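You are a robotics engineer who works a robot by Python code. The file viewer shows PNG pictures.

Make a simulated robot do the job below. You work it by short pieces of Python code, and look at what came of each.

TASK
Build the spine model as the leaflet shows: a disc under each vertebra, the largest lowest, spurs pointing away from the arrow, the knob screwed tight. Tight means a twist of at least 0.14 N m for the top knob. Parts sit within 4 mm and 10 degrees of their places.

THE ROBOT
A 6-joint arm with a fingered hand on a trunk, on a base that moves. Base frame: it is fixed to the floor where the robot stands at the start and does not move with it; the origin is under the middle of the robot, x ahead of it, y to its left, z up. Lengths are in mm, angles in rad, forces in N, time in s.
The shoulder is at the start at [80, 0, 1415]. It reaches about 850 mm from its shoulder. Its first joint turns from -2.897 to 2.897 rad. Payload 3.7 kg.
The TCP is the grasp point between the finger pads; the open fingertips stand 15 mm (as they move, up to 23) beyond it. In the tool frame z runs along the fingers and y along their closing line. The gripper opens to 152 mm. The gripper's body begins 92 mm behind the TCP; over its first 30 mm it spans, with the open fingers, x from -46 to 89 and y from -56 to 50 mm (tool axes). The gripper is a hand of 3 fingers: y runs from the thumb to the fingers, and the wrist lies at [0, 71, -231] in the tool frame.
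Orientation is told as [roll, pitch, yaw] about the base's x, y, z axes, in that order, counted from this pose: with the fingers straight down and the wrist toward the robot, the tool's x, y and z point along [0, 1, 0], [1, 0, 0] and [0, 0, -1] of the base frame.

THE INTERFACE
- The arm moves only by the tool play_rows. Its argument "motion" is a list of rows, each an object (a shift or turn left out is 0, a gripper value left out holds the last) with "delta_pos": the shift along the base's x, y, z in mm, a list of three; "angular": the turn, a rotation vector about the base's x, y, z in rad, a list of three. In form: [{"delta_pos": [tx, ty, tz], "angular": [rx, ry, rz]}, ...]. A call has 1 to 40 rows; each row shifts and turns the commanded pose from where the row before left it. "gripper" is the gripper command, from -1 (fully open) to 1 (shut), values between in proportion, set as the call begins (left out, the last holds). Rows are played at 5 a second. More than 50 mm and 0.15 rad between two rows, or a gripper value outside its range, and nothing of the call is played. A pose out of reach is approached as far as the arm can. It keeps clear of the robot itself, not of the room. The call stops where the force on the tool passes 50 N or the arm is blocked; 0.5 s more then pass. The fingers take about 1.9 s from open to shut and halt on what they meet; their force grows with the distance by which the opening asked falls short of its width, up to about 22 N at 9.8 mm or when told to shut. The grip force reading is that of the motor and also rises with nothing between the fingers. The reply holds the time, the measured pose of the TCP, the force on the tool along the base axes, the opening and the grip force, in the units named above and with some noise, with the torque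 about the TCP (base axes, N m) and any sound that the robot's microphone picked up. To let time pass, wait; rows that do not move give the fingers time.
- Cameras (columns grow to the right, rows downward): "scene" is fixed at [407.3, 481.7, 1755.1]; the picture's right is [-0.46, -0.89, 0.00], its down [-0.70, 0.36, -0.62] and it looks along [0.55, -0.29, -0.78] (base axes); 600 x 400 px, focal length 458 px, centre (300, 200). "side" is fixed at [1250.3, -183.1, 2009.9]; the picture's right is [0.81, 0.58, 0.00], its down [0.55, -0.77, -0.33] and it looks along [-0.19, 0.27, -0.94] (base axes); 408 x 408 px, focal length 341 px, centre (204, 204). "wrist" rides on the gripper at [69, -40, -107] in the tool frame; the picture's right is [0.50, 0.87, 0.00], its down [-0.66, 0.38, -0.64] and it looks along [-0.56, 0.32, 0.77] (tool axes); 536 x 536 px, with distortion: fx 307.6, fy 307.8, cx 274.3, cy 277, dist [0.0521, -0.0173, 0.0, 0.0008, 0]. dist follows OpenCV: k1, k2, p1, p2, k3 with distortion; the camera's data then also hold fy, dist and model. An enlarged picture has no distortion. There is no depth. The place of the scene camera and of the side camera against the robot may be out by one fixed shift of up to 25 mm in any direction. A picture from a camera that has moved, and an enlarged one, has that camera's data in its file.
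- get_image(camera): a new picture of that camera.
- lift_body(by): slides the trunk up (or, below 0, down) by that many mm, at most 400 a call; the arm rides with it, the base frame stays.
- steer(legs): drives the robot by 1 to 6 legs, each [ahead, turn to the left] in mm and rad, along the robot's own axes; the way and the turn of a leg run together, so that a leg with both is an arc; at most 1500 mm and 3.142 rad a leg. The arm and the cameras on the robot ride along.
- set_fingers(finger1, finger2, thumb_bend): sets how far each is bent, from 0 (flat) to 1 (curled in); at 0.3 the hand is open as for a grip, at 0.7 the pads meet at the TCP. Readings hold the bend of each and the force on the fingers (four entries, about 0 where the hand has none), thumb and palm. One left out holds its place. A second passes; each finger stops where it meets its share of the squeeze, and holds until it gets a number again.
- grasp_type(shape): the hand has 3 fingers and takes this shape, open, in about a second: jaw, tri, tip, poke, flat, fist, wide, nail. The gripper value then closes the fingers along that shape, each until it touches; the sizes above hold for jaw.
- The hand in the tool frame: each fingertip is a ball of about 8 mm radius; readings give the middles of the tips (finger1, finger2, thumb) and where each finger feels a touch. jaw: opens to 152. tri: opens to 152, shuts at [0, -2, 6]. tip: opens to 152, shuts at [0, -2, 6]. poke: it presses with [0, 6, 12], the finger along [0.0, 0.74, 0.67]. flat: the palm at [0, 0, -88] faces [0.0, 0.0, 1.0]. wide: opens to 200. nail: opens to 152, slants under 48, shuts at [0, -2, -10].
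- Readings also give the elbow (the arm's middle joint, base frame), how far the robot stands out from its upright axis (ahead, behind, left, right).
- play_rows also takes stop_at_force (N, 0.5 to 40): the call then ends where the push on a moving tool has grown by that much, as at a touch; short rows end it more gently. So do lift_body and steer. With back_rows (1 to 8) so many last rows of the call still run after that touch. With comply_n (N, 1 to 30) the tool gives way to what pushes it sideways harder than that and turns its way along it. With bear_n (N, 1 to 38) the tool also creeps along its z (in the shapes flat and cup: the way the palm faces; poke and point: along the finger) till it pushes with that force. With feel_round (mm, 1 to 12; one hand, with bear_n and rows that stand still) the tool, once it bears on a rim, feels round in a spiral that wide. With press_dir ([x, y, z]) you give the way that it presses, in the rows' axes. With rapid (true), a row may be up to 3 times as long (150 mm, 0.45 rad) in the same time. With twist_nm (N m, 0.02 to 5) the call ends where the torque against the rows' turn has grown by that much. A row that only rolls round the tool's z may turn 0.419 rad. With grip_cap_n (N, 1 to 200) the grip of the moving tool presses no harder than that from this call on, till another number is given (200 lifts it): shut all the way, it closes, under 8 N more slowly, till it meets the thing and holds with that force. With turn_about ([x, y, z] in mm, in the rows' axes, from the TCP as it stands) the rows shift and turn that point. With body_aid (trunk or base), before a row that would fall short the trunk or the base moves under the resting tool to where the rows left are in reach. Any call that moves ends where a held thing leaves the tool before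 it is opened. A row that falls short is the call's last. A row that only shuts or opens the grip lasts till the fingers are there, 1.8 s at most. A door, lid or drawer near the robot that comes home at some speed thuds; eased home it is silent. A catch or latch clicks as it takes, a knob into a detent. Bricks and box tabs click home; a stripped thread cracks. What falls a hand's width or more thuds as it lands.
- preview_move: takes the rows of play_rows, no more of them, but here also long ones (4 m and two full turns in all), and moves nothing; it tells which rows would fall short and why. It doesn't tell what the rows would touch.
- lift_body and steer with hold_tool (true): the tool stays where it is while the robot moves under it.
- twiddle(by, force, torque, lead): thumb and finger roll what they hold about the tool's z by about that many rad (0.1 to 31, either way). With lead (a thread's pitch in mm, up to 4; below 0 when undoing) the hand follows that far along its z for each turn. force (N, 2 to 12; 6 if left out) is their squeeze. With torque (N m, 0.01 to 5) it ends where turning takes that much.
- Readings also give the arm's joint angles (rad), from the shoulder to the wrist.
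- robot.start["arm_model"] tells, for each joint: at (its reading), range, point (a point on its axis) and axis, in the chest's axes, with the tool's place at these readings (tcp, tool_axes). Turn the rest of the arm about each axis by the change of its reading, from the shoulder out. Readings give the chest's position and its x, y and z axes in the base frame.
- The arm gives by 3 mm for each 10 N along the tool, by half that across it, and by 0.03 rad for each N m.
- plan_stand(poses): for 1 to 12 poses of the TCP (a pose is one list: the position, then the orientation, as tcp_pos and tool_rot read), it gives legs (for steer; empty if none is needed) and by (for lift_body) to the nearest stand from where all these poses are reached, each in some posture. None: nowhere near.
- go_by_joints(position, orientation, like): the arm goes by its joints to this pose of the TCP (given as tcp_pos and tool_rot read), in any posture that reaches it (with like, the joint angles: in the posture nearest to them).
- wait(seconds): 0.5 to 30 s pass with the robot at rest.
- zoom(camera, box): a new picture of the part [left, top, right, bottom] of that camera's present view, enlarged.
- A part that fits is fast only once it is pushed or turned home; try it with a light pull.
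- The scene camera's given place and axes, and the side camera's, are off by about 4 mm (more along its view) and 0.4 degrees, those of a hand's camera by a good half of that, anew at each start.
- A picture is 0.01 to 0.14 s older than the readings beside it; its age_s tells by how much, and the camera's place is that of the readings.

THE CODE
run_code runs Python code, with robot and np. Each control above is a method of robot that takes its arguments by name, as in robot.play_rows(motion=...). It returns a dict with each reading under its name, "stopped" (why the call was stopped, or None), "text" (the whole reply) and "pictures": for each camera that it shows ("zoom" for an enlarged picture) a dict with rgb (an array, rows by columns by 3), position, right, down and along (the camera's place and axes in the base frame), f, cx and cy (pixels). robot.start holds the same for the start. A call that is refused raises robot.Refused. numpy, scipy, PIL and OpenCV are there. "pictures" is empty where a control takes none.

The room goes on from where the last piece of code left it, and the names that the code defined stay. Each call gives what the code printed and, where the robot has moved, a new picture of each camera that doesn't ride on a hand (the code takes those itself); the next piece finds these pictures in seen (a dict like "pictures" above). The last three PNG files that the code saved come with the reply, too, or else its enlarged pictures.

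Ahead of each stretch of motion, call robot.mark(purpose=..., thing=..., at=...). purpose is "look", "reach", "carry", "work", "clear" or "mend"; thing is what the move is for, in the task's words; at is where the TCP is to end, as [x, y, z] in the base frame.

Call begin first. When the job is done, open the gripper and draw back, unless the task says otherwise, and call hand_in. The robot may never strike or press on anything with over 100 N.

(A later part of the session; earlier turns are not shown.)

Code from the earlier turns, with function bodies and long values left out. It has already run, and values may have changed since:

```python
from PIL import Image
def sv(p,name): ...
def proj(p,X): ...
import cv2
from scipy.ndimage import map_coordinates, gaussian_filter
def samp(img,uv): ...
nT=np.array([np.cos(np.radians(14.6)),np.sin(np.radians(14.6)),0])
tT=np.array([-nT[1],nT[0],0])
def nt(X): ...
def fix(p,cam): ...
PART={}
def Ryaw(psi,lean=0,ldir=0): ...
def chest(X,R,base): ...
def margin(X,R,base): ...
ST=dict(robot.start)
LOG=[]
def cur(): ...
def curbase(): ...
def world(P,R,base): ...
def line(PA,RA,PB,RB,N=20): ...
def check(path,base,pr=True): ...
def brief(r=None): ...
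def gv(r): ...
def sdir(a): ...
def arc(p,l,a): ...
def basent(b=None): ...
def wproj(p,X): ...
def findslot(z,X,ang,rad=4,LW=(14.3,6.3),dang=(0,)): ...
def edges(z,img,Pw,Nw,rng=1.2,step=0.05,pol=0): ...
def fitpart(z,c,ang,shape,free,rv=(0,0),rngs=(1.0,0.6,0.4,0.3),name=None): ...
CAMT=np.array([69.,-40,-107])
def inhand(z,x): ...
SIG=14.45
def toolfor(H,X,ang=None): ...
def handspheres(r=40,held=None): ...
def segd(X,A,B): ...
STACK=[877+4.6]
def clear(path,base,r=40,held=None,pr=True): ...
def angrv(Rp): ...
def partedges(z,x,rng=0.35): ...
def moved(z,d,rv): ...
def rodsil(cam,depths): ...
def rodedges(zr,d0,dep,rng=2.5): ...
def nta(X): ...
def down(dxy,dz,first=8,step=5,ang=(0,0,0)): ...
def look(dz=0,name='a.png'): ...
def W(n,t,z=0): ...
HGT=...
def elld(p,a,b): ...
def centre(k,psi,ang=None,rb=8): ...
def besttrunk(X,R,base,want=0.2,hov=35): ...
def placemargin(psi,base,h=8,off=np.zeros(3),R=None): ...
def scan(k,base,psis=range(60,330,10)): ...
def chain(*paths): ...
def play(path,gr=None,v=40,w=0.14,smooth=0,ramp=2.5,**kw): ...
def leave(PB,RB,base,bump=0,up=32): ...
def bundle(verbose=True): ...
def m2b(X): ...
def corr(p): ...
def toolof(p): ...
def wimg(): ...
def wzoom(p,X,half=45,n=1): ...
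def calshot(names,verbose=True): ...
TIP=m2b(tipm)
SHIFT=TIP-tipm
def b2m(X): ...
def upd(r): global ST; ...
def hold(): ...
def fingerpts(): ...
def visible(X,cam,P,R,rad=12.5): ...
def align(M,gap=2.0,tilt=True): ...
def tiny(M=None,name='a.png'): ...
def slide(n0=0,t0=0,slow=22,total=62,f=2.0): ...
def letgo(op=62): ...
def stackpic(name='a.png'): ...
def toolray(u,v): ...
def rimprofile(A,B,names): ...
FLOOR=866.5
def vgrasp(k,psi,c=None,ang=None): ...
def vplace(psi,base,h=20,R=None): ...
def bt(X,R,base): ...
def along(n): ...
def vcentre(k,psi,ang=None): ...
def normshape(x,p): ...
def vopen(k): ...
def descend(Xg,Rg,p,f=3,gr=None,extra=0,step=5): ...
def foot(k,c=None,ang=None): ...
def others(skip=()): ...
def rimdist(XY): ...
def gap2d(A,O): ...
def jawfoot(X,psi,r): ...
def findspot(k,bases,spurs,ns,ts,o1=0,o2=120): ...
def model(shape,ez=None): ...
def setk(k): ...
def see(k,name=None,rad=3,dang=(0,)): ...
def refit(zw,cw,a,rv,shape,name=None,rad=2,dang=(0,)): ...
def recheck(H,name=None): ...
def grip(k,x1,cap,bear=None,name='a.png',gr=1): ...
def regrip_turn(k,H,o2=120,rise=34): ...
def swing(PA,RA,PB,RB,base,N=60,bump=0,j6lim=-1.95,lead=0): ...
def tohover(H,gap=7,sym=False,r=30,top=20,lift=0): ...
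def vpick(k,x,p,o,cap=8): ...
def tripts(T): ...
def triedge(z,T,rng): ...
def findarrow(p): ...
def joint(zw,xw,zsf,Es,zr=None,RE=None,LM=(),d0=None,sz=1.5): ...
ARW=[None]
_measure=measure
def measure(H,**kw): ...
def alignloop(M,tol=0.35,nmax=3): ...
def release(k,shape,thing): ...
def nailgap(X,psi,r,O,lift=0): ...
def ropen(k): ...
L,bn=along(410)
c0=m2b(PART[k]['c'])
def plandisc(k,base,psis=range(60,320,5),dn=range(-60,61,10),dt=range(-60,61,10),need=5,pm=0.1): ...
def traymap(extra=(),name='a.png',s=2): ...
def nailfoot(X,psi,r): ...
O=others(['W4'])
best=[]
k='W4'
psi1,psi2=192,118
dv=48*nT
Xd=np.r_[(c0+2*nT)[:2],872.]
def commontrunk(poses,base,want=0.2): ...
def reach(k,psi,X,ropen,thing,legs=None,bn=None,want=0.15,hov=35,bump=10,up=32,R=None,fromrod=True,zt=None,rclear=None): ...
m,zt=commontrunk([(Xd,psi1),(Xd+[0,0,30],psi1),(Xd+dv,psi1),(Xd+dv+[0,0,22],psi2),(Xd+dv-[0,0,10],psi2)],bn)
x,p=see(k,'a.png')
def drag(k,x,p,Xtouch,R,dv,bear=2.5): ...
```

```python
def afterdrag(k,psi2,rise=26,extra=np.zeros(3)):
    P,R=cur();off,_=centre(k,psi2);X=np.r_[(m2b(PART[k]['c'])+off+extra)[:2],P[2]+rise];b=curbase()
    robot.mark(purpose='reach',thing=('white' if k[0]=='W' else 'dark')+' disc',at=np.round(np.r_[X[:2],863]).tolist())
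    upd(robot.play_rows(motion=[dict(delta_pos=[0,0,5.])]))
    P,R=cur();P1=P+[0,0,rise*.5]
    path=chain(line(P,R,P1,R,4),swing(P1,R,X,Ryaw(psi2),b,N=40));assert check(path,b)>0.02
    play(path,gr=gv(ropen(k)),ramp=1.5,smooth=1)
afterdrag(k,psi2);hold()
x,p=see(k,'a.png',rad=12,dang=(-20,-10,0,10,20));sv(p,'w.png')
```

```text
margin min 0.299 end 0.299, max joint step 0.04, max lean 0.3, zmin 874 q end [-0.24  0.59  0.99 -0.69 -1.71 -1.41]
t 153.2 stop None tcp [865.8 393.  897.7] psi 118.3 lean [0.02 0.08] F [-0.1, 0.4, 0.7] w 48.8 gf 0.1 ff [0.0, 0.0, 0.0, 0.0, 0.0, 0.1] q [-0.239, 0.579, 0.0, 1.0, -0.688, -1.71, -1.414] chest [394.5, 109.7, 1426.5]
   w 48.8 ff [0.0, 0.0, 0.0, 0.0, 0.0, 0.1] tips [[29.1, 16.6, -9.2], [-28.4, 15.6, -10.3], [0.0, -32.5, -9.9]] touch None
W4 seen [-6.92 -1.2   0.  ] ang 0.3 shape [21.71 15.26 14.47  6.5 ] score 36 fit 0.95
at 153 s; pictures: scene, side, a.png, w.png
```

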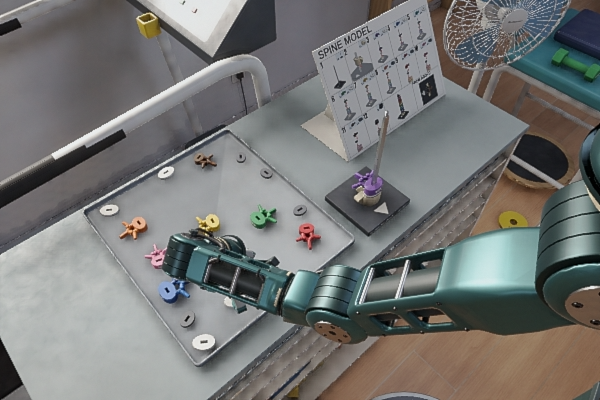

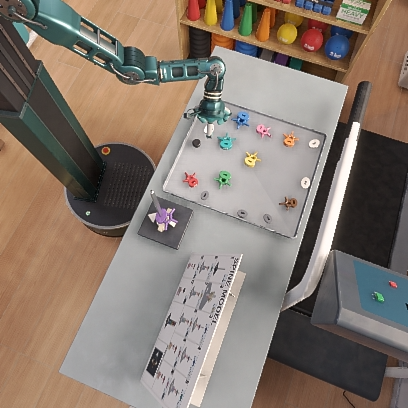

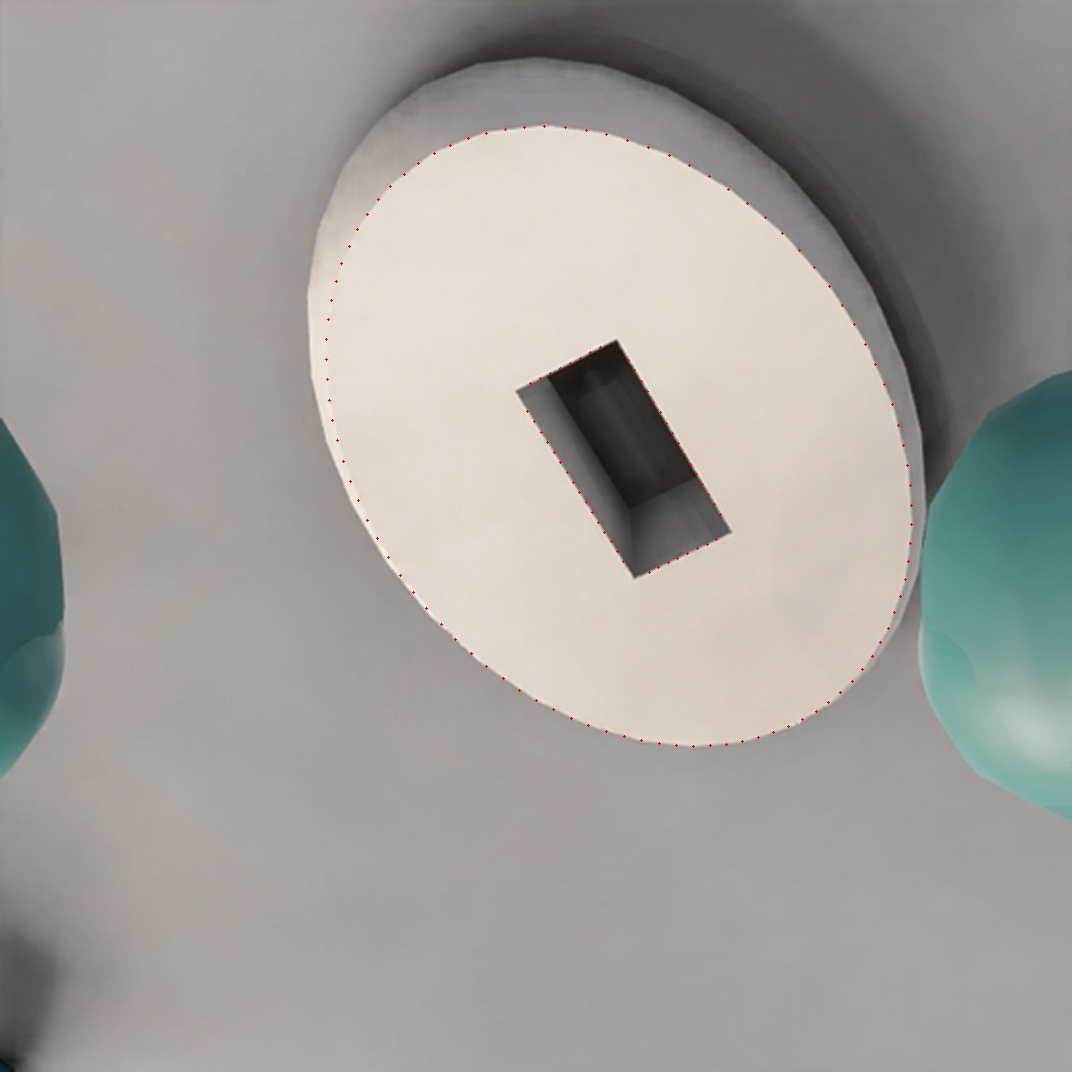

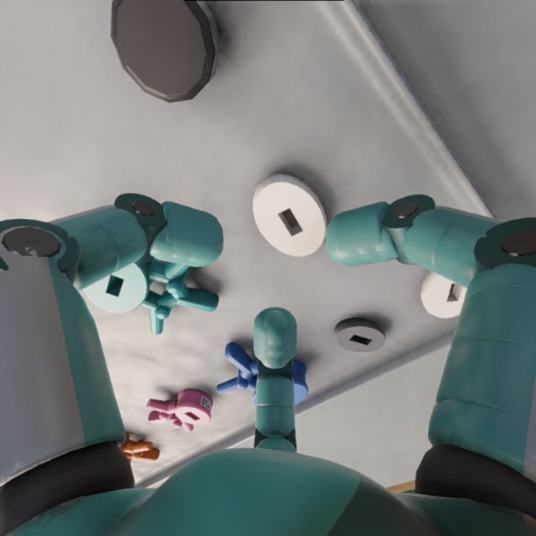

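```python
def dpick(k,x,p,psi,shift=np.zeros(3),mingap=1):
    PART[k]['c']=np.r_[b2m(x[:3])[:2],PART[k]['c'][2]];PART[k]['ang']=x[3]
    off,rg=centre(k,psi);Xg=np.r_[(x[:3]+off+shift)[:2],864.];g=nailgap(Xg,psi,ropen(k),others([k]));m=margin(Xg,Ryaw(psi),curbase())[0];print('gap %.1f margin %.2f'%(g,m));assert g>mingap and m>0.015
    r=descend(Xg,Ryaw(psi),p,f=2.5,extra=6,step=4.5);assert r['stopped'] and cur()[0][2]<867.5,'not on the tray'
    x1,p=see(k,rad=3);x1=normshape(x1,p)
    H=grip(k,x1,5,bear=3)
    robot.mark(purpose='carry',thing=('white' if k[0]=='W' else 'dark')+' disc',at=np.round(TIP-[0,0,25]).tolist())
    r=upd(robot.play_rows(motion=[dict(delta_pos=[0,0,v]) for v in(5,8,10,8)]));hold()
    H,f=recheck(H,'a.png');assert f>0.8 and max(ST['finger forces'])>1.5
    return H
def trunkup():
    dz=1477-curbase()[3]
    if dz>5:upd(robot.lift_body(by=float(dz)))
H=dpick(k,x,p,psi2)
trunkup();tohover(H,sym=True);M=measure(H);tiny(M)
```

```text
gap 9.2 margin 0.29
t 155.7 stop stopped in row 9: the force on the tool changed by as much as was asked; the commanded pose now lies on the row's line, as far along as the tool got tcp [859.8 392.5 863.8] psi 118.3 lean [0.02 0.08] F [0.1, -0.4, 0.9] w 48.3 gf 0.1 ff [0.3, 0.1, 0.0, 0.1, 0.0, 0.1] q [-0.248, 0.588, 0.0, 0.857, -0.679, -1.611, -1.321] chest [394.6, 109.8, 1426.4]
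W4 seen [-0.09  1.2   0.  ] ang -0.1 shape [21.83 15.32 14.55  6.54] score 37 fit 0.97
t 158.0 stop None tcp [858.6 391.7 862.9] psi 118.3 lean [0.02 0.08] F [0.1, -0.2, 3.2] w 35.0 gf 5.0 ff [6.0, 3.8, 0.0, 0.0, 2.7, 0.0] q [-0.248, 0.59, 0.0, 0.846, -0.679, -1.606, -1.318] chest [394.3, 109.6, 1426.5]
   w 35.0 ff [6.0, 3.8, 0.0, 0.0, 2.7, 0.0] tips [[21.1, 11.9, -10.9], [-20.9, 11.5, -11.0], [0.8, -26.3, -10.8]] touch [[18.4, 10.1, -7.0], [-14.3, 11.6, -9.4], [0.9, -20.0, -10.3]]
moved [ 1.07 -2.04 -0.48] turned 0.6 tilt [0.13 0.03] fit 0.97 0.012 in hand [ 1.45  0.75 -9.06]
   w 35.0 ff [2.5, 2.4, 0.1, 0.0, 1.6, 0.0] tips [[21.4, 12.4, -11.4], [-21.2, 12.4, -10.1], [0.5, -27.3, -10.7]] touch [[16.3, 8.3, -11.2], [-14.3, 9.5, -10.0], [2.3, -19.8, -10.1]]
slip [-0.01  0.    0.43] [-0.66  0.89  0.08] fit 0.94 0.013
place psi 134 margin 0.24
margin min 0.188 end 0.188, max joint step 0.02, max lean 1.3, zmin 942 q end [ 0.69  0.69  1.78 -0.36 -1.82 -2.77]
0 10 {'rod': 4, 'leaf': 202, 'rail': 347, 'floor': 57, 'stack': 185} 30
t 164.7 stop None tcp [ 943.9   -3.2 1169.7] psi 133.6 lean [-0.24 -1.41] F [0.1, 0.0, -0.7] w 34.9 gf 4.7 ff [2.6, 2.2, 0.2, 0.0, 1.9, 0.1] q [0.688, 0.648, 0.0, 1.766, -0.367, -1.766, -2.749] chest [395.6, 110.6, 1476.7]
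err [0.04 0.06 0.93]
fit 0.95 0.013 slip [-0.09  0.08  0.17] rodpts 48 marks ['W1', 'W2', 'W5', 'D1', 'D2', 'blue', 'teal', 'pink', 'brown']
wrist bottom [ 0.43 -3.33  7.52] yaw err -0.2 tilt [-0.34 -1.62] | cam [ 0.37 -2.46  0.05] rms 0.87 sd [0.12 0.34 0.67]
   arrow [-2.09  1.55]
at 165 s; pictures: scene, side, a.png
```

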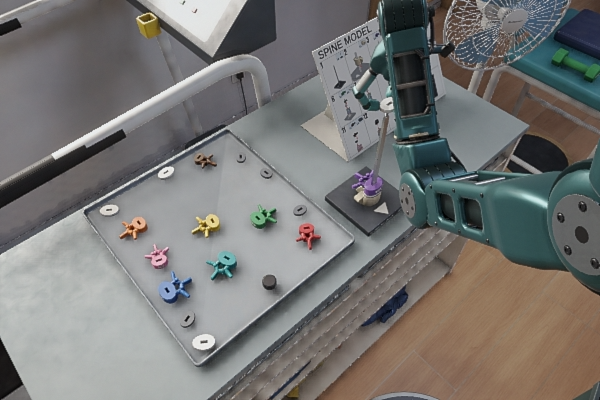

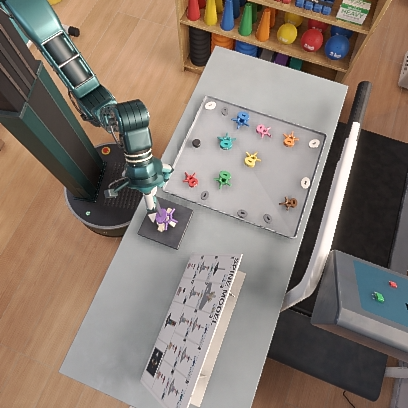

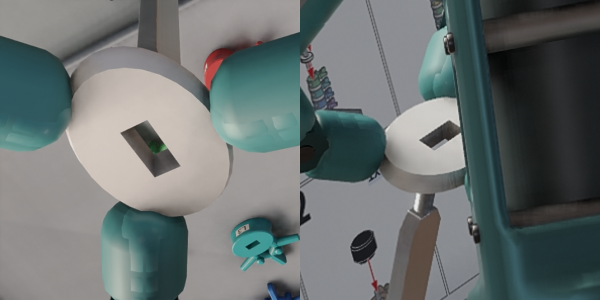

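```python
def threaded(M):
    return M['bot'][2]<-19.5
def insert(M,f,total):
    M=alignloop(M)
    r=slide(float(np.clip(-M['bot'][0],-.4,.4)),0,slow=24,total=total+M['bot'][2],f=f);hold()
    z=M['bot'][2]-(LOG[-2]['tcp_pos'][2]-LOG[-1]['tcp_pos'][2]);print('underside now %.1f below the tip'%-z)
    return M,z
M,zb=insert(M,2.0,40)
if zb>-19.5:M=measure(M['H'])
tiny(M)
```

```text
fit 0.96 0.013 slip [ 0.13 -0.07 -0.33] rodpts 48 marks ['W1', 'W2', 'W5', 'D1', 'D2', 'blue', 'teal', 'pink', 'brown']
wrist bottom [-1.03 -0.04  3.08] yaw err 0.0 tilt [0.51 0.67] | cam [ 0.22 -2.43 -0.52] rms 0.92 sd [0.12 0.33 0.67]
   arrow [-1.29  1.35]
fit 0.97 0.013 slip [-0.26 -0.15  0.25] rodpts 48 marks ['W1', 'W2', 'W5', 'D1', 'D2', 'blue', 'teal', 'pink', 'brown']
wrist bottom [ 0.48 -0.51  0.44] yaw err 0.1 tilt [-0.02  0.91] | cam [ 0.27 -1.81 -0.28] rms 0.80 sd [0.12 0.34 0.66]
   arrow [-1.81  0.37]
fit 0.97 0.013 slip [ 0.06  0.1  -0.02] rodpts 47 marks ['W2', 'W5', 'D1', 'D2', 'blue', 'teal', 'pink', 'brown']
wrist bottom [-0.46 -0.32 -0.17] yaw err 0.1 tilt [-0.09  0.22] | cam [-0.44 -2.17 -0.64] rms 0.88 sd [0.14 0.39 0.75]
   arrow [-1.41  0.33]
t 170.9 stop None tcp [ 943.9   -0.5 1121.7] psi 134.0 lean [-0.55 -1.08] F [-0.7, -1.8, -0.1] w 34.4 gf 4.9 ff [4.2, 2.4, 0.0, 0.0, 3.6, 0.0] q [0.679, 0.564, 0.0, 1.717, -0.367, -1.644, -2.7] chest [395.0, 109.4, 1476.8]
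went down 41.3
   w 34.4 ff [4.2, 2.4, 0.0, 0.0, 3.6, 0.0] tips [[20.5, 12.0, -9.2], [-20.3, 12.2, -11.5], [0.6, -26.8, -9.3]] touch [[15.6, 9.0, -10.3], [-14.9, 11.2, -10.0], [2.5, -19.9, -8.5]]
underside now 41.5 below the tip
at 171 s; pictures: scene, side, a.png
```

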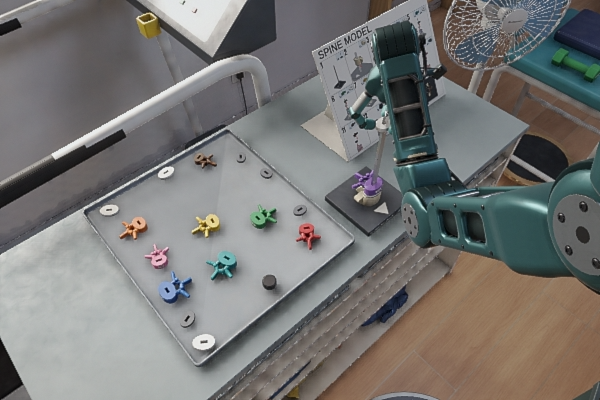

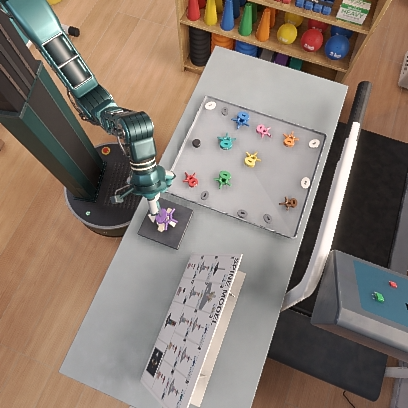

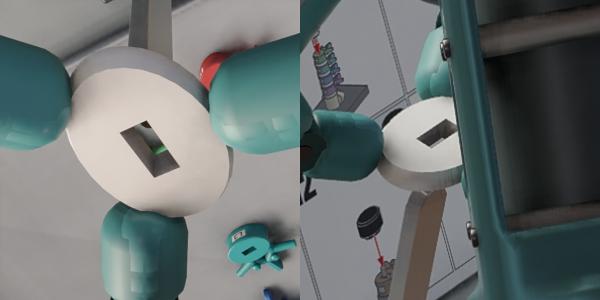

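```python
release('W4','jaw','white disc');z2=stackpic()
HOV=W(-0.8,2.3)
k='blue';setk(k);psi=PART[k]['ang']+240;c0=m2b(PART[k]['c']);dv=21*sdir(PART[k]['ang']);ro,c_=vopen(k)
Xd=np.r_[c0[:2],FLOOR+HGT[k]+15];Xg=vgrasp(k,0,c0+dv)+c_*sdir(PART[k]['ang'])
O=others([k]);F=jawfoot(Xg,psi,ro);print('gaps',gap2d(foot(k,c0+dv),O),gap2d(F,O),(rimdist(F[::2,:2])-9.5).min())
m,zt=commontrunk([(Xd,psi),(Xd+[0,0,25],psi),(Xg,psi)],curbase(),0.12);print(m,zt)
assert m>0.06
reach(k,psi,Xd,11,'blue vertebra',zt=zt,hov=25)
x,p=see(k,'b.png')
```

```text
t 171.8 stop None tcp [ 944.    -0.4 1121.8] psi 134.0 lean [-0.55 -1.08] F [0.5, -0.1, 0.2] w 142.4 gf 0.1 ff [0.0, 0.1, 0.0, 0.0, 0.1, 0.0] q [0.679, 0.564, 0.0, 1.716, -0.367, -1.644, -2.702] chest [394.6, 110.7, 1476.6]
  >> heard: thud
gaps 15.590397786011273 20.12648702129379 6.442242014951603
0.1276564807443856 1336
margin min 0.177 end 0.209, max joint step 0.02, max lean 1.2, zmin 1067 q end [-0.31  0.93  0.77 -0.63 -1.38 -2.01]
0 10 {'rod': 16, 'leaf': 188, 'rail': 285, 'floor': 186, 'stack': 214}
t 176.1 stop None tcp [ 932.8  510.4 1067.5] psi 160.2 lean [-0.04 -0.29] F [-0.3, 0.3, 0.2] w 5.0 gf 0.1 ff [0.1, 0.0, 0.0, 0.0, 0.0, 0.0] q [-0.311, 0.927, 0.0, 0.773, -0.634, -1.386, -2.004] chest [394.4, 111.1, 1476.6]
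t 178.2 stop None tcp [932.8 510.7 928.4] psi 160.2 lean [ 0.05 -0.2 ] F [-0.9, 0.9, -0.2] w 5.0 gf 0.1 ff [0.0, 0.0, 0.0, 0.0, 0.0, 0.0] q [-0.311, 0.925, 0.0, 0.777, -0.632, -1.388, -2.005] chest [393.5, 109.3, 1336.7]
hover error [-1.74  0.09  1.6 ] base [408.34   6.58  26.48] margin 0.11
blue seen [-0.65 -0.16  0.  ] ang -0.1 shape [23.91 16.84 14.52  6.58] score 26 fit 0.99
at 178 s; pictures: scene, side, a.png, b.png
```

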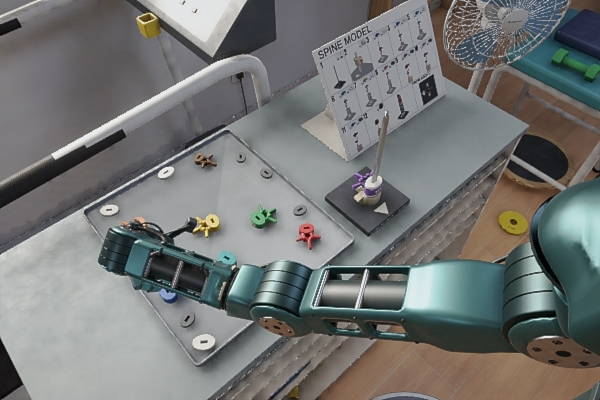

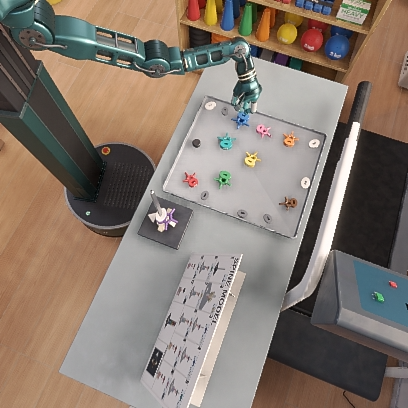

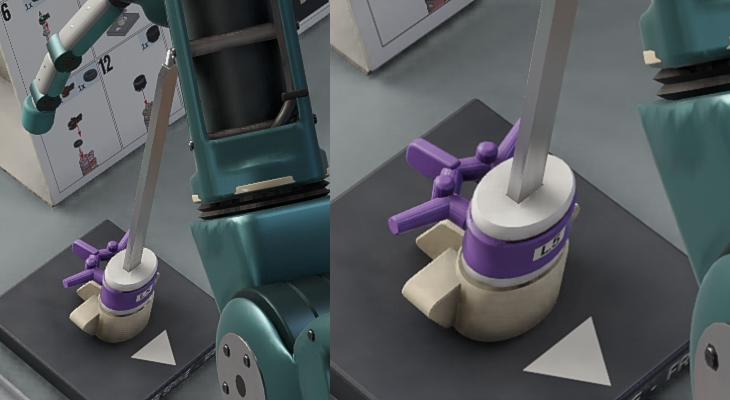

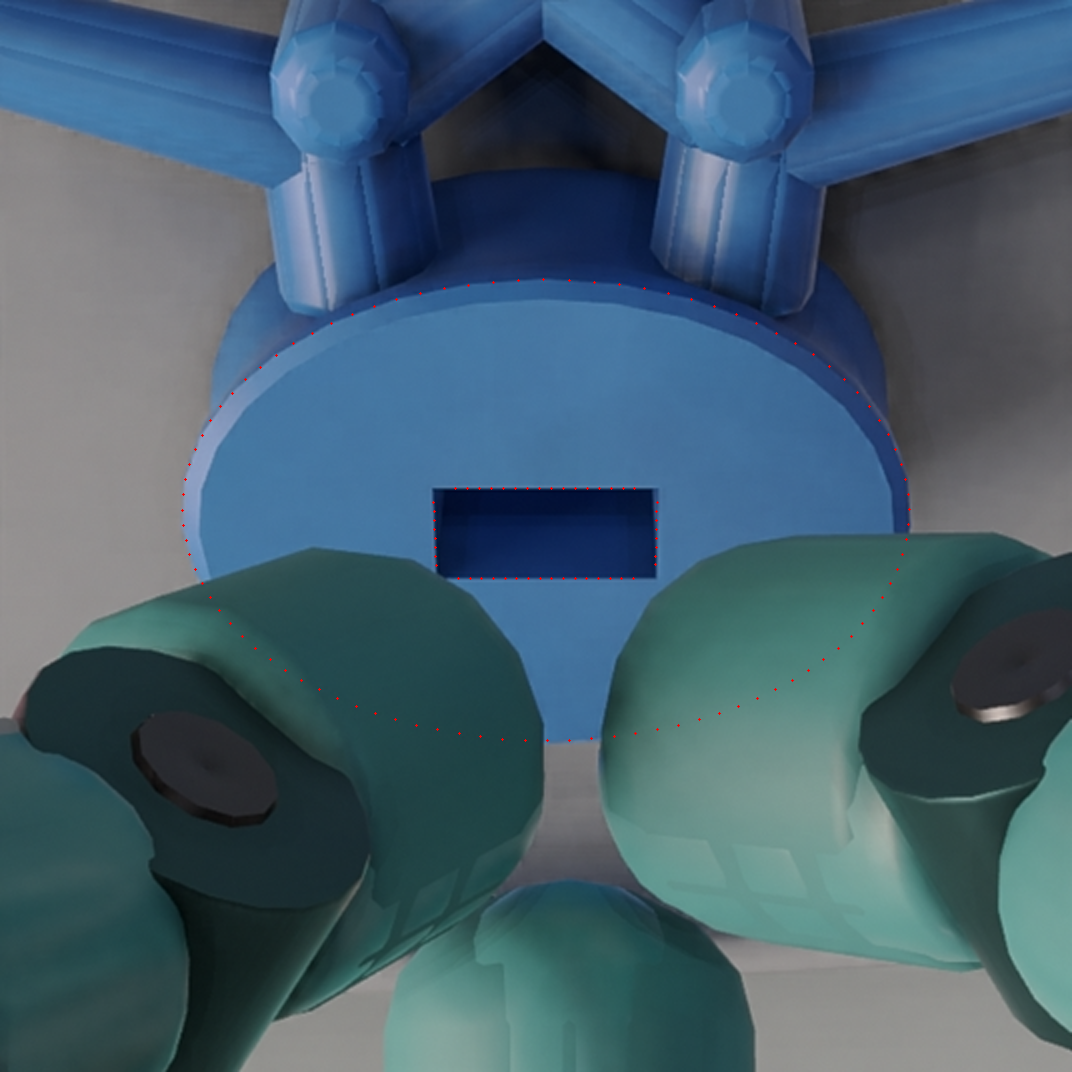

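```python
def nameof(k): return {'W':'white disc','D':'dark disc'}.get(k[0],k+' vertebra')
def drag(k,x,p,Xtouch,R,dv,bear=2.5):
    r=descend(Xtouch,R,p,f=2,extra=5,step=4);hold();assert r['stopped'] and abs(cur()[0][2]-Xtouch[2])<3.5
    P0=cur()[0];robot.mark(purpose='work',thing=nameof(k)+' (slide it clear of the rim)',at=np.round(P0+dv).tolist())
    n=int(np.ceil(np.linalg.norm(dv)/8))+1;w=np.r_[0,0.15,.6,np.ones(n-2),.5];w/=w.sum()
    r=upd(robot.play_rows(motion=[dict(delta_pos=(dv*f).tolist()) for f in w],bear_n=bear));brief();hold();d=(cur()[0]-P0)*[1,1,0];print('hand went',nt(d))
    PART[k]['c']=np.r_[b2m(x[:3]+d)[:2],PART[k]['c'][2]]
drag(k,x,p,np.r_[(x[:3]-1.5*sdir(x[3]))[:2],FLOOR+HGT[k]+15],Ryaw(psi),22*sdir(x[3]))
robot.mark(purpose='reach',thing='blue vertebra',at=np.round(Xg).tolist())
upd(robot.play_rows(motion=[dict(delta_pos=[0,0,5.])]))
upd(robot.play_rows(motion=[dict(delta_pos=(-2*sdir(x[3])+[0,0,5]).tolist()),dict(delta_pos=(-2*sdir(x[3])+[0,0,3]).tolist()),dict(delta_pos=[0,0,0])],gripper=gv(ro)));brief()
x,p=see(k,'a.png',rad=8,dang=(-6,0,6))
Xg=vgrasp(k,0,x[:3])+c_*sdir(x[3]);F=jawfoot(Xg,x[3]+240,ro);print('rim gap',(rimdist(F[::2,:2])-9.5).min())
```

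```text
t 180.4 stop stopped in row 8: the force on the tool changed by as much as was asked; the commanded pose now lies on the row's line, as far along as the tool got tcp [934.3 514.2 902.3] psi 160.6 lean [-0.13 -0.2 ] F [0.5, 0.0, 0.0] w 5.0 gf 0.0 ff [0.4, 0.0, 0.0, 0.0, 0.0, 0.0] q [-0.312, 0.953, 0.0, 0.614, -0.649, -1.276, -1.93] chest [393.6, 109.4, 1336.7]
   w 5.0 ff [0.4, 0.0, 0.0, 0.0, 0.0, 0.0] tips [[9.0, 5.1, 5.1], [-10.5, 6.3, 5.3], [0.3, -10.6, 5.8]] touch [[7.5, 6.3, 15.6], None, None]
t 182.1 stop None tcp [939.3 492.5 900.8] psi 160.6 lean [-0.11 -0.32] F [-0.4, 0.3, 2.1] w 6.1 gf 0.1 ff [0.3, 1.9, 0.1, 0.0, 0.3, 0.0] q [-0.278, 0.874, 0.0, 0.777, -0.627, -1.323, -2.011] chest [393.4, 109.3, 1336.8]
   w 6.1 ff [0.3, 1.9, 0.1, 0.0, 0.3, 0.0] tips [[9.0, 5.1, 5.1], [-10.5, 6.3, 5.3], [0.3, -10.6, 5.8]] touch [[6.4, 6.5, 16.0], [-7.5, 6.2, 16.6], None]
hand went [ -0.63 -22.26  -0.  ]
t 183.6 stop None tcp [937.8 495.5 911.9] psi 160.6 lean [-0.13 -0.2 ] F [0.4, 0.0, -1.1] w 59.0 gf 0.0 ff [0.0, 0.0, 0.1, 0.0, 0.1, 0.1] q [-0.283, 0.88, 0.0, 0.813, -0.623, -1.36, -2.03] chest [393.7, 109.4, 1336.7]
blue seen [0.15 3.94 0.  ] ang -0.3 shape [23.85 16.83 14.4   6.52] score 27 fit 0.98
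rim gap 3.9849581578490074
at 184 s; pictures: scene, side, a.png
```

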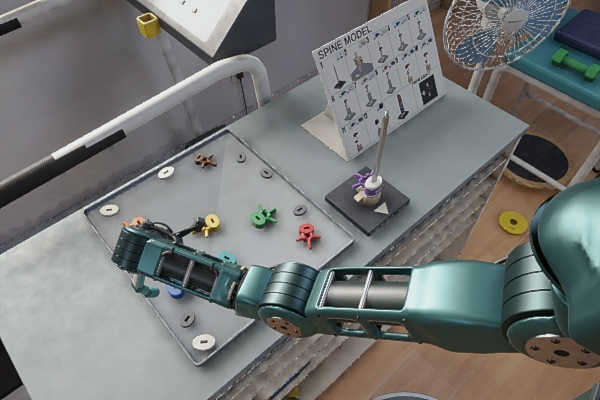

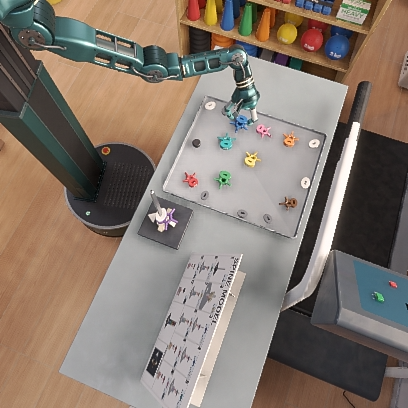

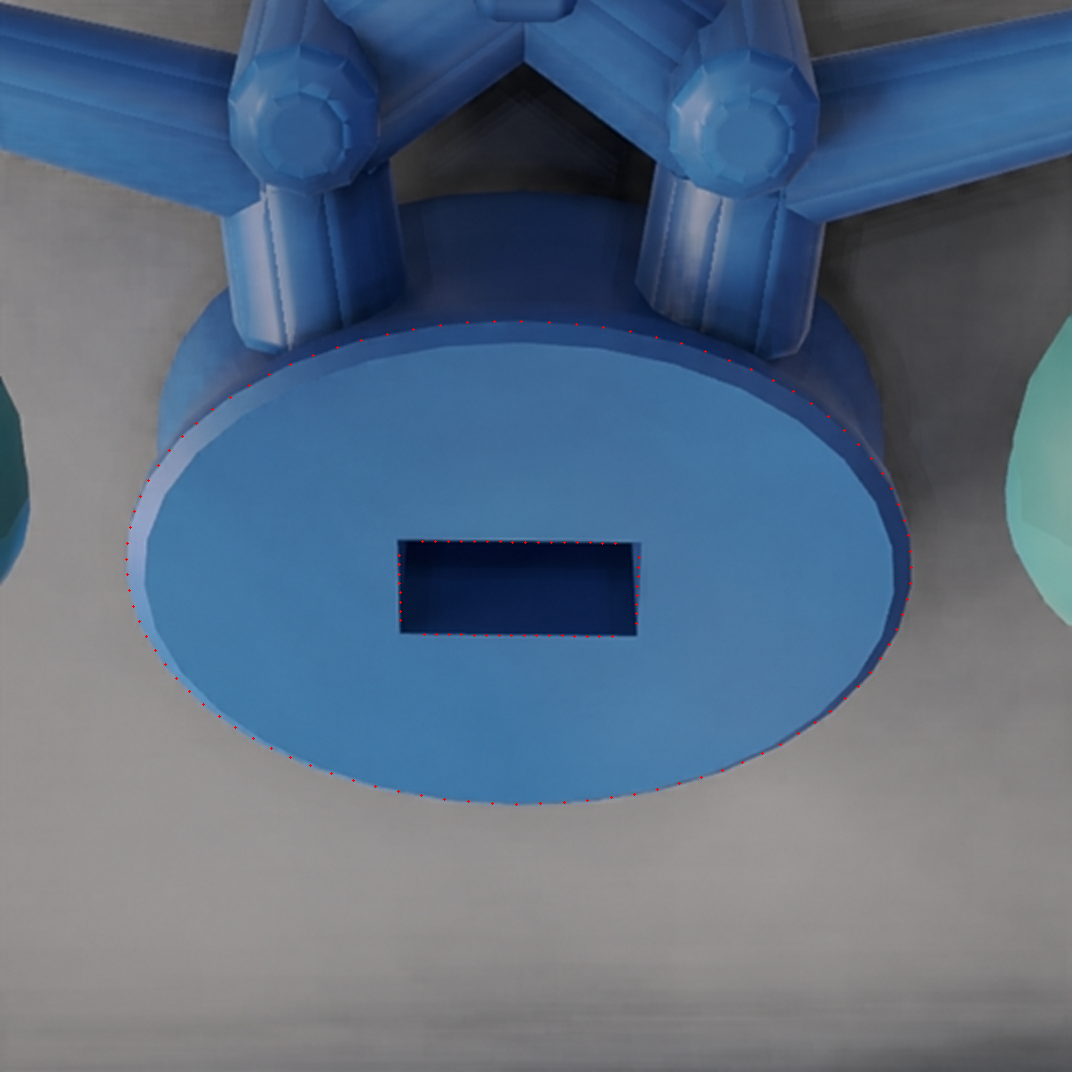

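```python
def grip(k,x1,cap,bear=None,name='a.png',gr=1):
    kw={} if bear is None else dict(bear_n=bear)
    r=upd(robot.play_rows(motion=[dict(delta_pos=[0,0,0])]*(1 if bear else 3),gripper=gr,grip_cap_n=cap,**kw));brief();hold()
    p=wimg();z=wzoom(p,x1[:3],80,2);c,a,s=findslot(z,x1[:3],x1[3],rad=10,dang=(-6,0,6),LW=tuple(x1[8:]))
    x2,e,fr=refit(z,c,a,(0,0),x1[6:],name)
    H=inhand(z,x2);H['h']=HGT[k];H['k']=k;print('moved',x2[:3]-x1[:3],'turned %.1f'%(x2[3]-x1[3]),'tilt',x2[4:6],'fit %.2f %.3f'%(fr,e),'in hand',H['c']);return H
def vpick(k,x,p,o,cap=8):
    PART[k]['c']=np.r_[b2m(x[:3])[:2],PART[k]['c'][2]];PART[k]['ang']=x[3]
    ro,c_=vopen(k);Xg=vgrasp(k,0,x[:3])+c_*sdir(x[3]);R=Ryaw(x[3]+o);m=margin(Xg,R,curbase())[0];print('margin %.3f'%m);assert m>0.01
    r=descend(Xg,R,p);x1,p=see(k,rad=4,dang=(-3,0,3));print('hand from part',np.round([(toolof(p)[0]-x1[:3])@sdir(x1[3]),(toolof(p)[0]-x1[:3])@sdir(x1[3]+90),toolof(p)[0][2]-FLOOR],1))
    assert r['stopped'] is None
    H=grip(k,normshape(x1,p),cap,gr=gv(12))
    robot.mark(purpose='carry',thing=nameof(k),at=np.round(TIP-[0,0,35]).tolist());return H
def beststand(H,ns,sym=False):
    out=[]
    for n in ns:
        b=along(n)[1];b=(*b[:3],1477)
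        out.append((max(min(margin(toolfor(H,TIP+HOV+[0,0,H['h']+dz],a)[0],toolfor(H,TIP,a)[1],b)[0] for dz in(14,0,-55)) for a in([SIG,SIG+180] if sym else [SIG])),n))
    print([(round(float(m),2),n) for m,n in out]);return max(out)
def drive(n):
    L,bn=along(n);assert n<535
    if abs(L)>8:
        r=upd(robot.steer(legs=[[float(L),0]]));print('base',basent(),r['stopped']);assert r['stopped'] is None
_tohover=tohover
def tohover(H,**kw):
    global TIP
    T0_=TIP;TIP=TIP+HOV
    try:return _tohover(H,**kw)
    finally:TIP=T0_
H=vpick(k,x,p,240)
trunkup();H,f=recheck(H);m,n=beststand(H,range(300,350,5));drive(n)
tohover(H);M=measure(H);tiny(M)
```

```text
margin 0.094
t 185.4 stop None tcp [936.8 501.6 884.3] psi 160.3 lean [0.15 0.07] F [-0.3, -1.0, 0.8] w 59.2 gf 0.1 ff [0.0, 0.3, 0.1, 0.1, 0.0, 0.1] q [-0.291, 0.935, 0.0, 0.583, -0.651, -1.232, -1.909] chest [393.5, 109.2, 1336.7]
blue seen [-0.69  1.34  0.  ] ang -0.2 shape [23.97 16.92 14.58  6.51] score 27 fit 0.97
hand from part [-6.4  0.4 17.4]
t 186.9 stop None tcp [936.6 501.5 884.1] psi 160.3 lean [-0.02  0.13] F [0.2, 0.5, -0.3] w 34.3 gf 5.3 ff [8.3, 3.0, 0.0, 0.0, 7.1, 0.1] q [-0.293, 0.935, 0.0, 0.579, -0.653, -1.232, -1.909] chest [393.5, 109.4, 1336.7]
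   w 34.3 ff [8.3, 3.0, 0.0, 0.0, 7.1, 0.1] tips [[27.1, 15.8, 7.3], [-17.3, 9.7, 5.2], [-0.6, -27.7, 6.8]] touch [[23.0, 13.1, 7.0], [-10.8, 7.7, 5.1], [-0.3, -20.7, 7.6]]
moved [-3.52  4.85  0.47] turned -1.6 tilt [ 0.64 -0.15] fit 0.96 0.017 in hand [ 2.82  2.12 -0.32]
slip [-2.8  -0.02  0.24] [-1.62  0.32 -5.24] fit 0.94 0.017
[(0.16, 300), (0.14, 305), (0.12, 310), (0.11, 315), (0.09, 320), (0.07, 325), (0.06, 330), (0.04, 335), (0.03, 340), (0.01, 345)]
base [297.57 -16.44  26.48] None
place psi 251 margin 0.18
margin min 0.057 end 0.150, max joint step 0.07, max lean 32.7, zmin 1023 q end [ 0.76  1.13  0.87  0.76 -1.86  1.88]
0 10 {'rod': 9, 'leaf': 231, 'rail': 359, 'floor': 121, 'stack': 208} 58
t 200.3 stop None tcp [ 942.1    1.3 1190.2] psi -108.9 lean [ 1.45 -0.55] F [0.7, 0.6, 0.5] w 33.1 gf 5.5 ff [6.7, 6.2, 0.0, 0.0, 5.8, 0.1] q [0.756, 1.1, 0.0, 0.857, 0.754, -1.833, 1.859] chest [293.7, 58.7, 1475.4]
err [0.69 1.01 0.54]
fit 0.98 0.021 slip [-0.18  0.33 -0.14] rodpts 0 marks ['red']
wrist bottom [0.27 2.05 8.81] yaw err -0.9 tilt [ 0.66 -0.21] | cam [-0.04 -0.09 -0.05] rms 0.76 sd [0.81 0.82 1.43]
both (96) bottom [ 1.39  1.72 10.27] yaw err -0.8 tilt [ 0.62 -0.07] | cam [ 1.42 -0.25  1.2 ] rms 0.56 sd [0.53 0.47 0.56]
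   arrow None
at 200 s; pictures: scene, side, a.png
```

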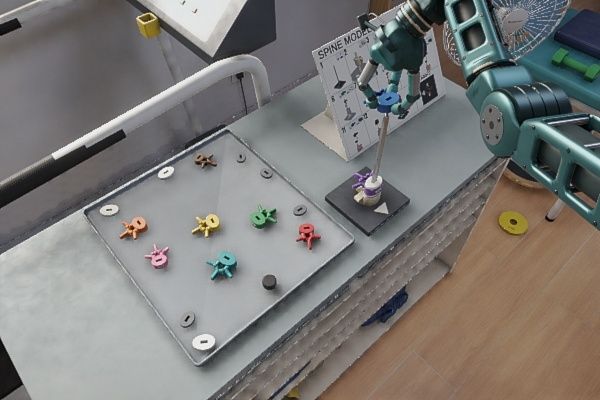

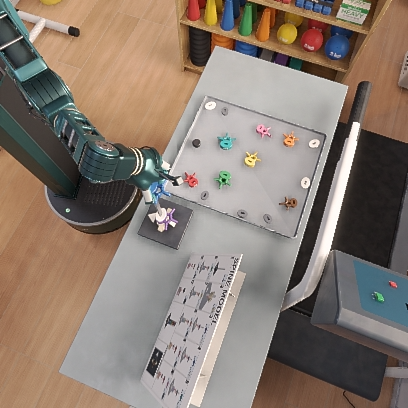

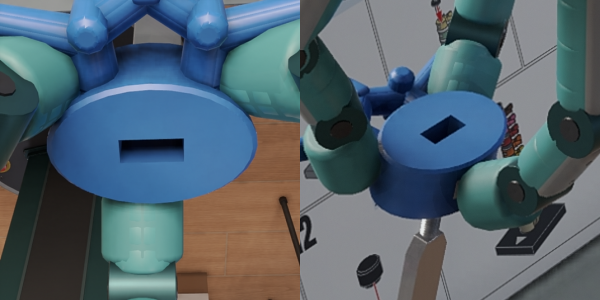

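```python
p=M['p'];sv(p,'w.png');z=wzoom(p,TIP-[0,0,50],62,2)
im=cv2.resize(z['rgb'].clip(0,255).astype(np.uint8),None,fx=2,fy=2,interpolation=cv2.INTER_CUBIC)
zm=moved(z,-SHIFT+M['v'][6:9],np.radians(M['v'][9:]));dep=np.arange(20,200,10.);Pr,Nr=rodsil(zm['position'],dep)
for q,d in zip(proj(zm,Pr),np.r_[dep,dep]):cv2.circle(im,(int(q[0]*2),int(q[1]*2)),2,(255,0,0),-1);cv2.putText(im,str(int(d)),(int(q[0]*2)+8,int(q[1]*2)),0,0.4,(255,255,0))
Image.fromarray(im).save('a.png')
```

```text
at 200 s; pictures: w.png, a.png
```

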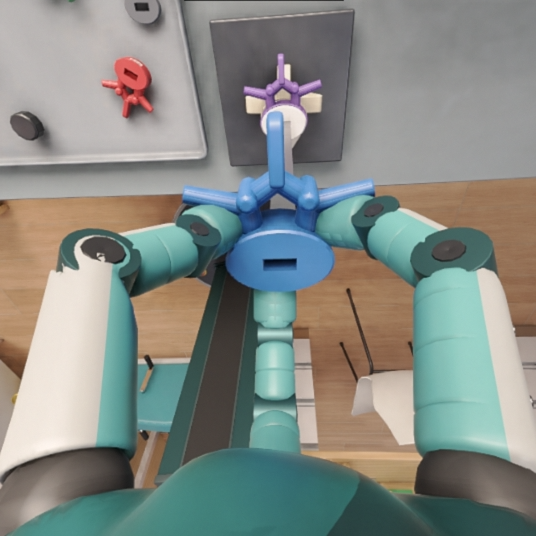

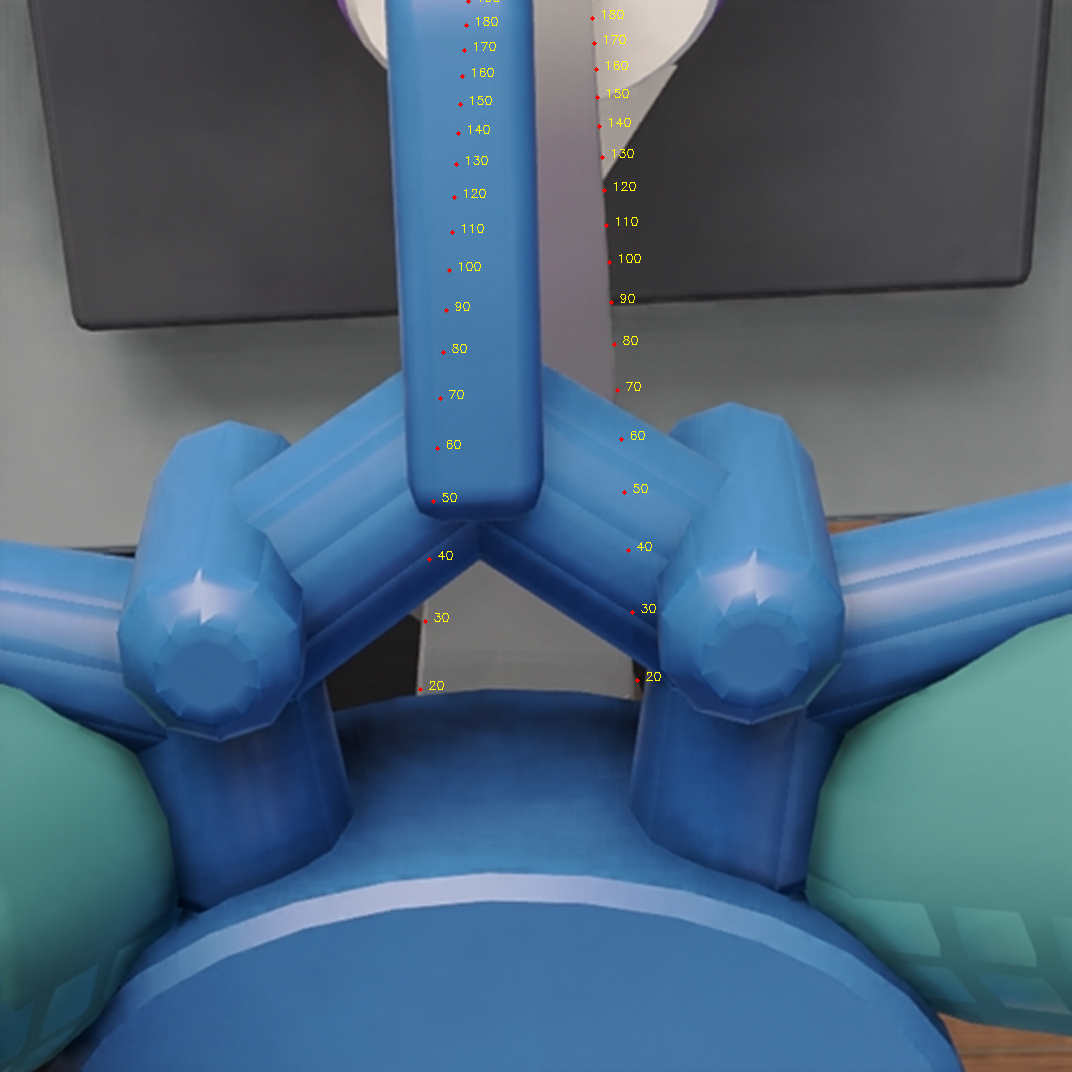

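```python
HUE=[None]
def rodedges(zr,d0,dep,rng=2.5):
    img=gaussian_filter(zr['rgb'],(1.2,1.2,0));zm=moved(zr,d0,[0,0,0])
    hsv=cv2.cvtColor(img.clip(0,255).astype(np.uint8),cv2.COLOR_RGB2HSV).astype(float)
    dh=lambda h:np.abs((hsv[...,0]-h+90)%180-90)
    bad=(dh(86)<12)&(hsv[...,1]>60)
    if HUE[0] is not None:bad|=(dh(HUE[0])<14)&(hsv[...,1]>55)
    bad=cv2.dilate(bad.astype(np.uint8),np.ones((9,9),np.uint8)).astype(np.float32)[...,None].repeat(3,2)
    Pr,Nr=rodsil(zm['position'],dep);n=len(dep);t=np.arange(-4,4.01,0.1)
    uv=proj(zm,Pr[:,None,:]+(t[None,:,None]*np.r_[np.ones(n),-np.ones(n)][:,None,None])*Nr[:,None,:])
    v=samp(img,uv);okk=(samp(bad,uv)[...,0]<0.5)&(uv.min(2)>3)&(uv.max(2)<533)
    g=np.linalg.norm(v[:,2:]-v[:,:-2],axis=2)**0.5*okk[:,1:-1];sh=t[1:-1][gaussian_filter(g.sum(0),2).argmax()]
    P2=Pr+sh*Nr[0];off,g=edges(zm,img,P2,Nr,0.8,0.05)
    uv=proj(zm,P2+off[:,None]*Nr);ok=(g>10)&(uv.min(1)>4)&(uv.max(1)<532)&(samp(bad,uv)[:,0]<0.5)&(samp(bad,proj(zm,P2))[:,0]<0.5)
    tu=proj(zm,P2+[0,0,1])-proj(zm,P2);nu=np.c_[-tu[:,1],tu[:,0]];nu/=np.linalg.norm(nu,axis=1)[:,None]
    w=np.linalg.norm(Pr-zm['position'],axis=1)/zm['f']*np.sqrt(np.clip(g/30,0,1))
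    return Pr[ok],uv[ok],nu[ok],w[ok],sh
def measure(H,**kw):
    p=wimg();ARW[0]=findarrow(p);HUE[0]=None;P,R=toolof(p)
    if H['h']>10:
        c=P+R@(H['c']+H['R']@np.array([11.,0,0]));u,v=wproj(p,c).astype(int)
        HUE[0]=float(cv2.cvtColor(np.median(p['rgb'][v-2:v+3,u-2:u+3].reshape(-1,3),0).astype(np.uint8)[None,None],cv2.COLOR_RGB2HSV)[0,0,0])
        if (H['R'].T@(CAMT-H['c']))[1]>60 and 'dep' not in kw:
            d2=min(135,TIP[2]-STACK[0]-3);kw['dep']=np.r_[np.linspace(21,45,16),np.linspace(50,d2,18)] if d2>55 else np.linspace(21,max(d2,24),16)
    M=_measure(H,**kw);print('   arrow',None if ARW[0] is None else ARW[0][1]);return M
def align(M,gap=2.0,gain=1.0,first=True):
    b=M['bot'];dz=max(0,b[2]-gap);d=W(-b[0],-b[1])*gain
    tl=M['v'][4:6]*(first and np.hypot(*M['v'][4:6])>(1.6 if M['H']['h']<10 else 0.9))
    ang=np.radians([-tl[0],-tl[1],-M['ye']*(abs(M['ye'])>0.6)])
    P,R=cur();hb=R@(M['H']['c']-M['H']['R'][:,2]*M['H']['h']);d=d-np.cross(ang,hb)
    fr=[(0.6,0.35),(0.4,0.45),(0,0.2)] if dz>3 else [(1,1)]
    r=upd(robot.play_rows(motion=[dict(delta_pos=(d*a+[0,0,-dz*c]).tolist(),angular=(ang*a).tolist()) for a,c in fr],stop_at_force=2))
    if r['stopped']:brief()
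    return r
def alignloop(M,tol=0.5):
    for i,gap in enumerate((2.5,1.3,0.8)):
        if M['bot'][2]<4.5 and abs(M['bot'][0])<tol and abs(M['bot'][1])<1.5 and abs(M['ye'])<1.3:break
        r=align(M,gap=gap,gain=0.9 if i==0 else 0.7,first=i==0);M=measure(M['H'])
        if r['stopped']:break
    return M
def insert(M,f,total):
    M=alignloop(M)
    r=slide(float(np.clip(-0.7*M['bot'][0],-.4,.4)),0,slow=24,total=total+M['bot'][2],f=f);hold()
    z=M['bot'][2]-(LOG[-2]['tcp_pos'][2]-LOG[-1]['tcp_pos'][2]);print('underside now %.1f below the tip'%-z)
    if z>-19.5:M=measure(M['H'])
    tiny(M);return M,z
M=measure(M['H'])
assert M['sd'][0]<0.4
M,zb=insert(M,3,60)
```

```text
fit 0.97 0.013 slip [ 0.02  0.01 -0.02] rodpts 19 marks ['red']
wrist bottom [0.79 1.38 9.18] yaw err -0.7 tilt [ 0.73 -0.15] | cam [ 0.54 -0.81  0.23] rms 0.78 sd [0.67 0.17 1.03]
both (96) bottom [ 1.66  1.37 10.13] yaw err -0.8 tilt [ 0.7 -0. ] | cam [ 1.77 -0.84  0.94] rms 0.59 sd [0.16 0.12 0.17]
   arrow None
fit 0.97 0.012 slip [ 0.04 -0.02 -0.08] rodpts 17 marks ['red']
wrist bottom [-0.65 -1.1   0.06] yaw err -0.3 tilt [0.79 0.12] | cam [ 0.5  -1.24  0.49] rms 0.79 sd [0.66 0.19 1.  ]
both (96) bottom [ 0.36 -1.08  1.21] yaw err -0.4 tilt [0.73 0.3 ] | cam [ 1.93 -1.2   1.35] rms 0.60 sd [0.16 0.11 0.17]
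   arrow None
t 203.8 stop stopped in row 9: the force on the tool changed by as much as was asked; the commanded pose now lies on the row's line, as far along as the tool got tcp [ 940.7   -1.4 1166.8] psi -108.3 lean [ 1.52 -0.5 ] F [-0.6, -0.4, 0.4] w 34.0 gf 6.2 ff [7.3, 6.4, 0.0, 0.0, 6.0, 0.0] q [0.759, 1.075, 0.0, 0.824, 0.747, -1.799, 1.808] chest [293.9, 58.6, 1475.4]
went down 15.0
   w 34.0 ff [7.3, 6.4, 0.0, 0.0, 6.0, 0.0] tips [[24.2, 13.6, 5.9], [-19.2, 11.0, 6.3], [-0.3, -24.5, 5.6]] touch [[18.7, 11.8, 6.1], [-14.5, 9.1, 6.1], [-1.2, -18.7, 6.5]]
underside now 13.8 below the tip
fit 0.99 0.020 slip [-0.2   0.07 -0.08] rodpts 15 marks ['red']
wrist bottom [ -0.97  -0.85 -13.77] yaw err -0.4 tilt [ 0.96 -0.68] | cam [ 0.66 -1.31  0.72] rms 0.75 sd [0.66 0.19 1.03]
both (91) bottom [ -0.07  -0.83 -13.06] yaw err -0.4 tilt [ 0.92 -0.52] | cam [ 1.92 -1.24  1.18] rms 0.56 sd [0.15 0.11 0.17]
   arrow None
at 204 s; pictures: scene, side, a.png
```

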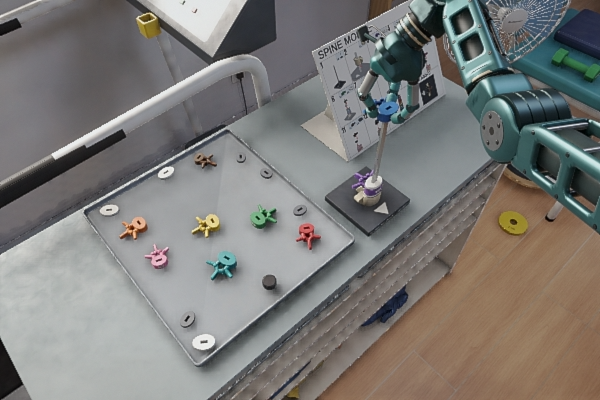

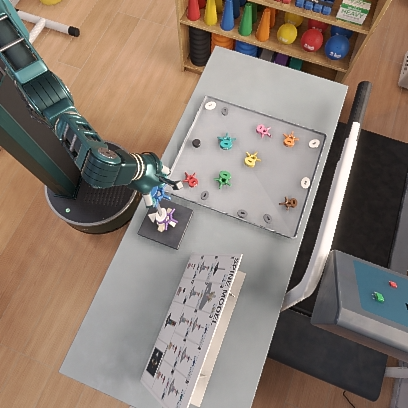

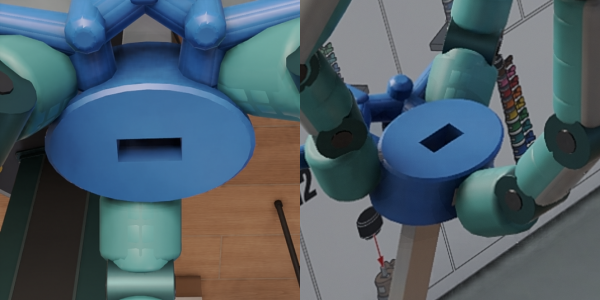

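```python
def feel(bear=4,rnd=2):
    z0=cur()[0][2];r=upd(robot.play_rows(motion=[dict(delta_pos=[0,0,0])]*2,bear_n=bear,feel_round=rnd));brief();hold()
    print([l for l in r['text'].split('\n') if 'first touch' in l],'went down %.1f'%(z0-cur()[0][2]));return z0-cur()[0][2]
d=feel()
p=wimg();sv(p,'w.png')
```

```text
t 216.3 stop None tcp [ 941.4    0.5 1088.6] psi -108.5 lean [ 1.23 -0.47] F [-0.5, -2.7, -0.1] w 33.6 gf 7.6 ff [8.4, 7.1, 0.0, 0.0, 6.5, 0.1] q [0.756, 1.047, 0.0, 0.583, 0.723, -1.595, 1.628] chest [293.0, 58.2, 1477.1]
   w 33.6 ff [8.4, 7.1, 0.0, 0.0, 6.5, 0.1] tips [[24.2, 13.6, 5.9], [-20.4, 10.8, 5.4], [-0.1, -23.5, 5.8]] touch [[20.2, 11.6, 5.9], [-14.1, 9.2, 5.9], [0.8, -19.0, 5.8]]
[] went down 78.2
at 216 s; pictures: scene, side, w.png
```

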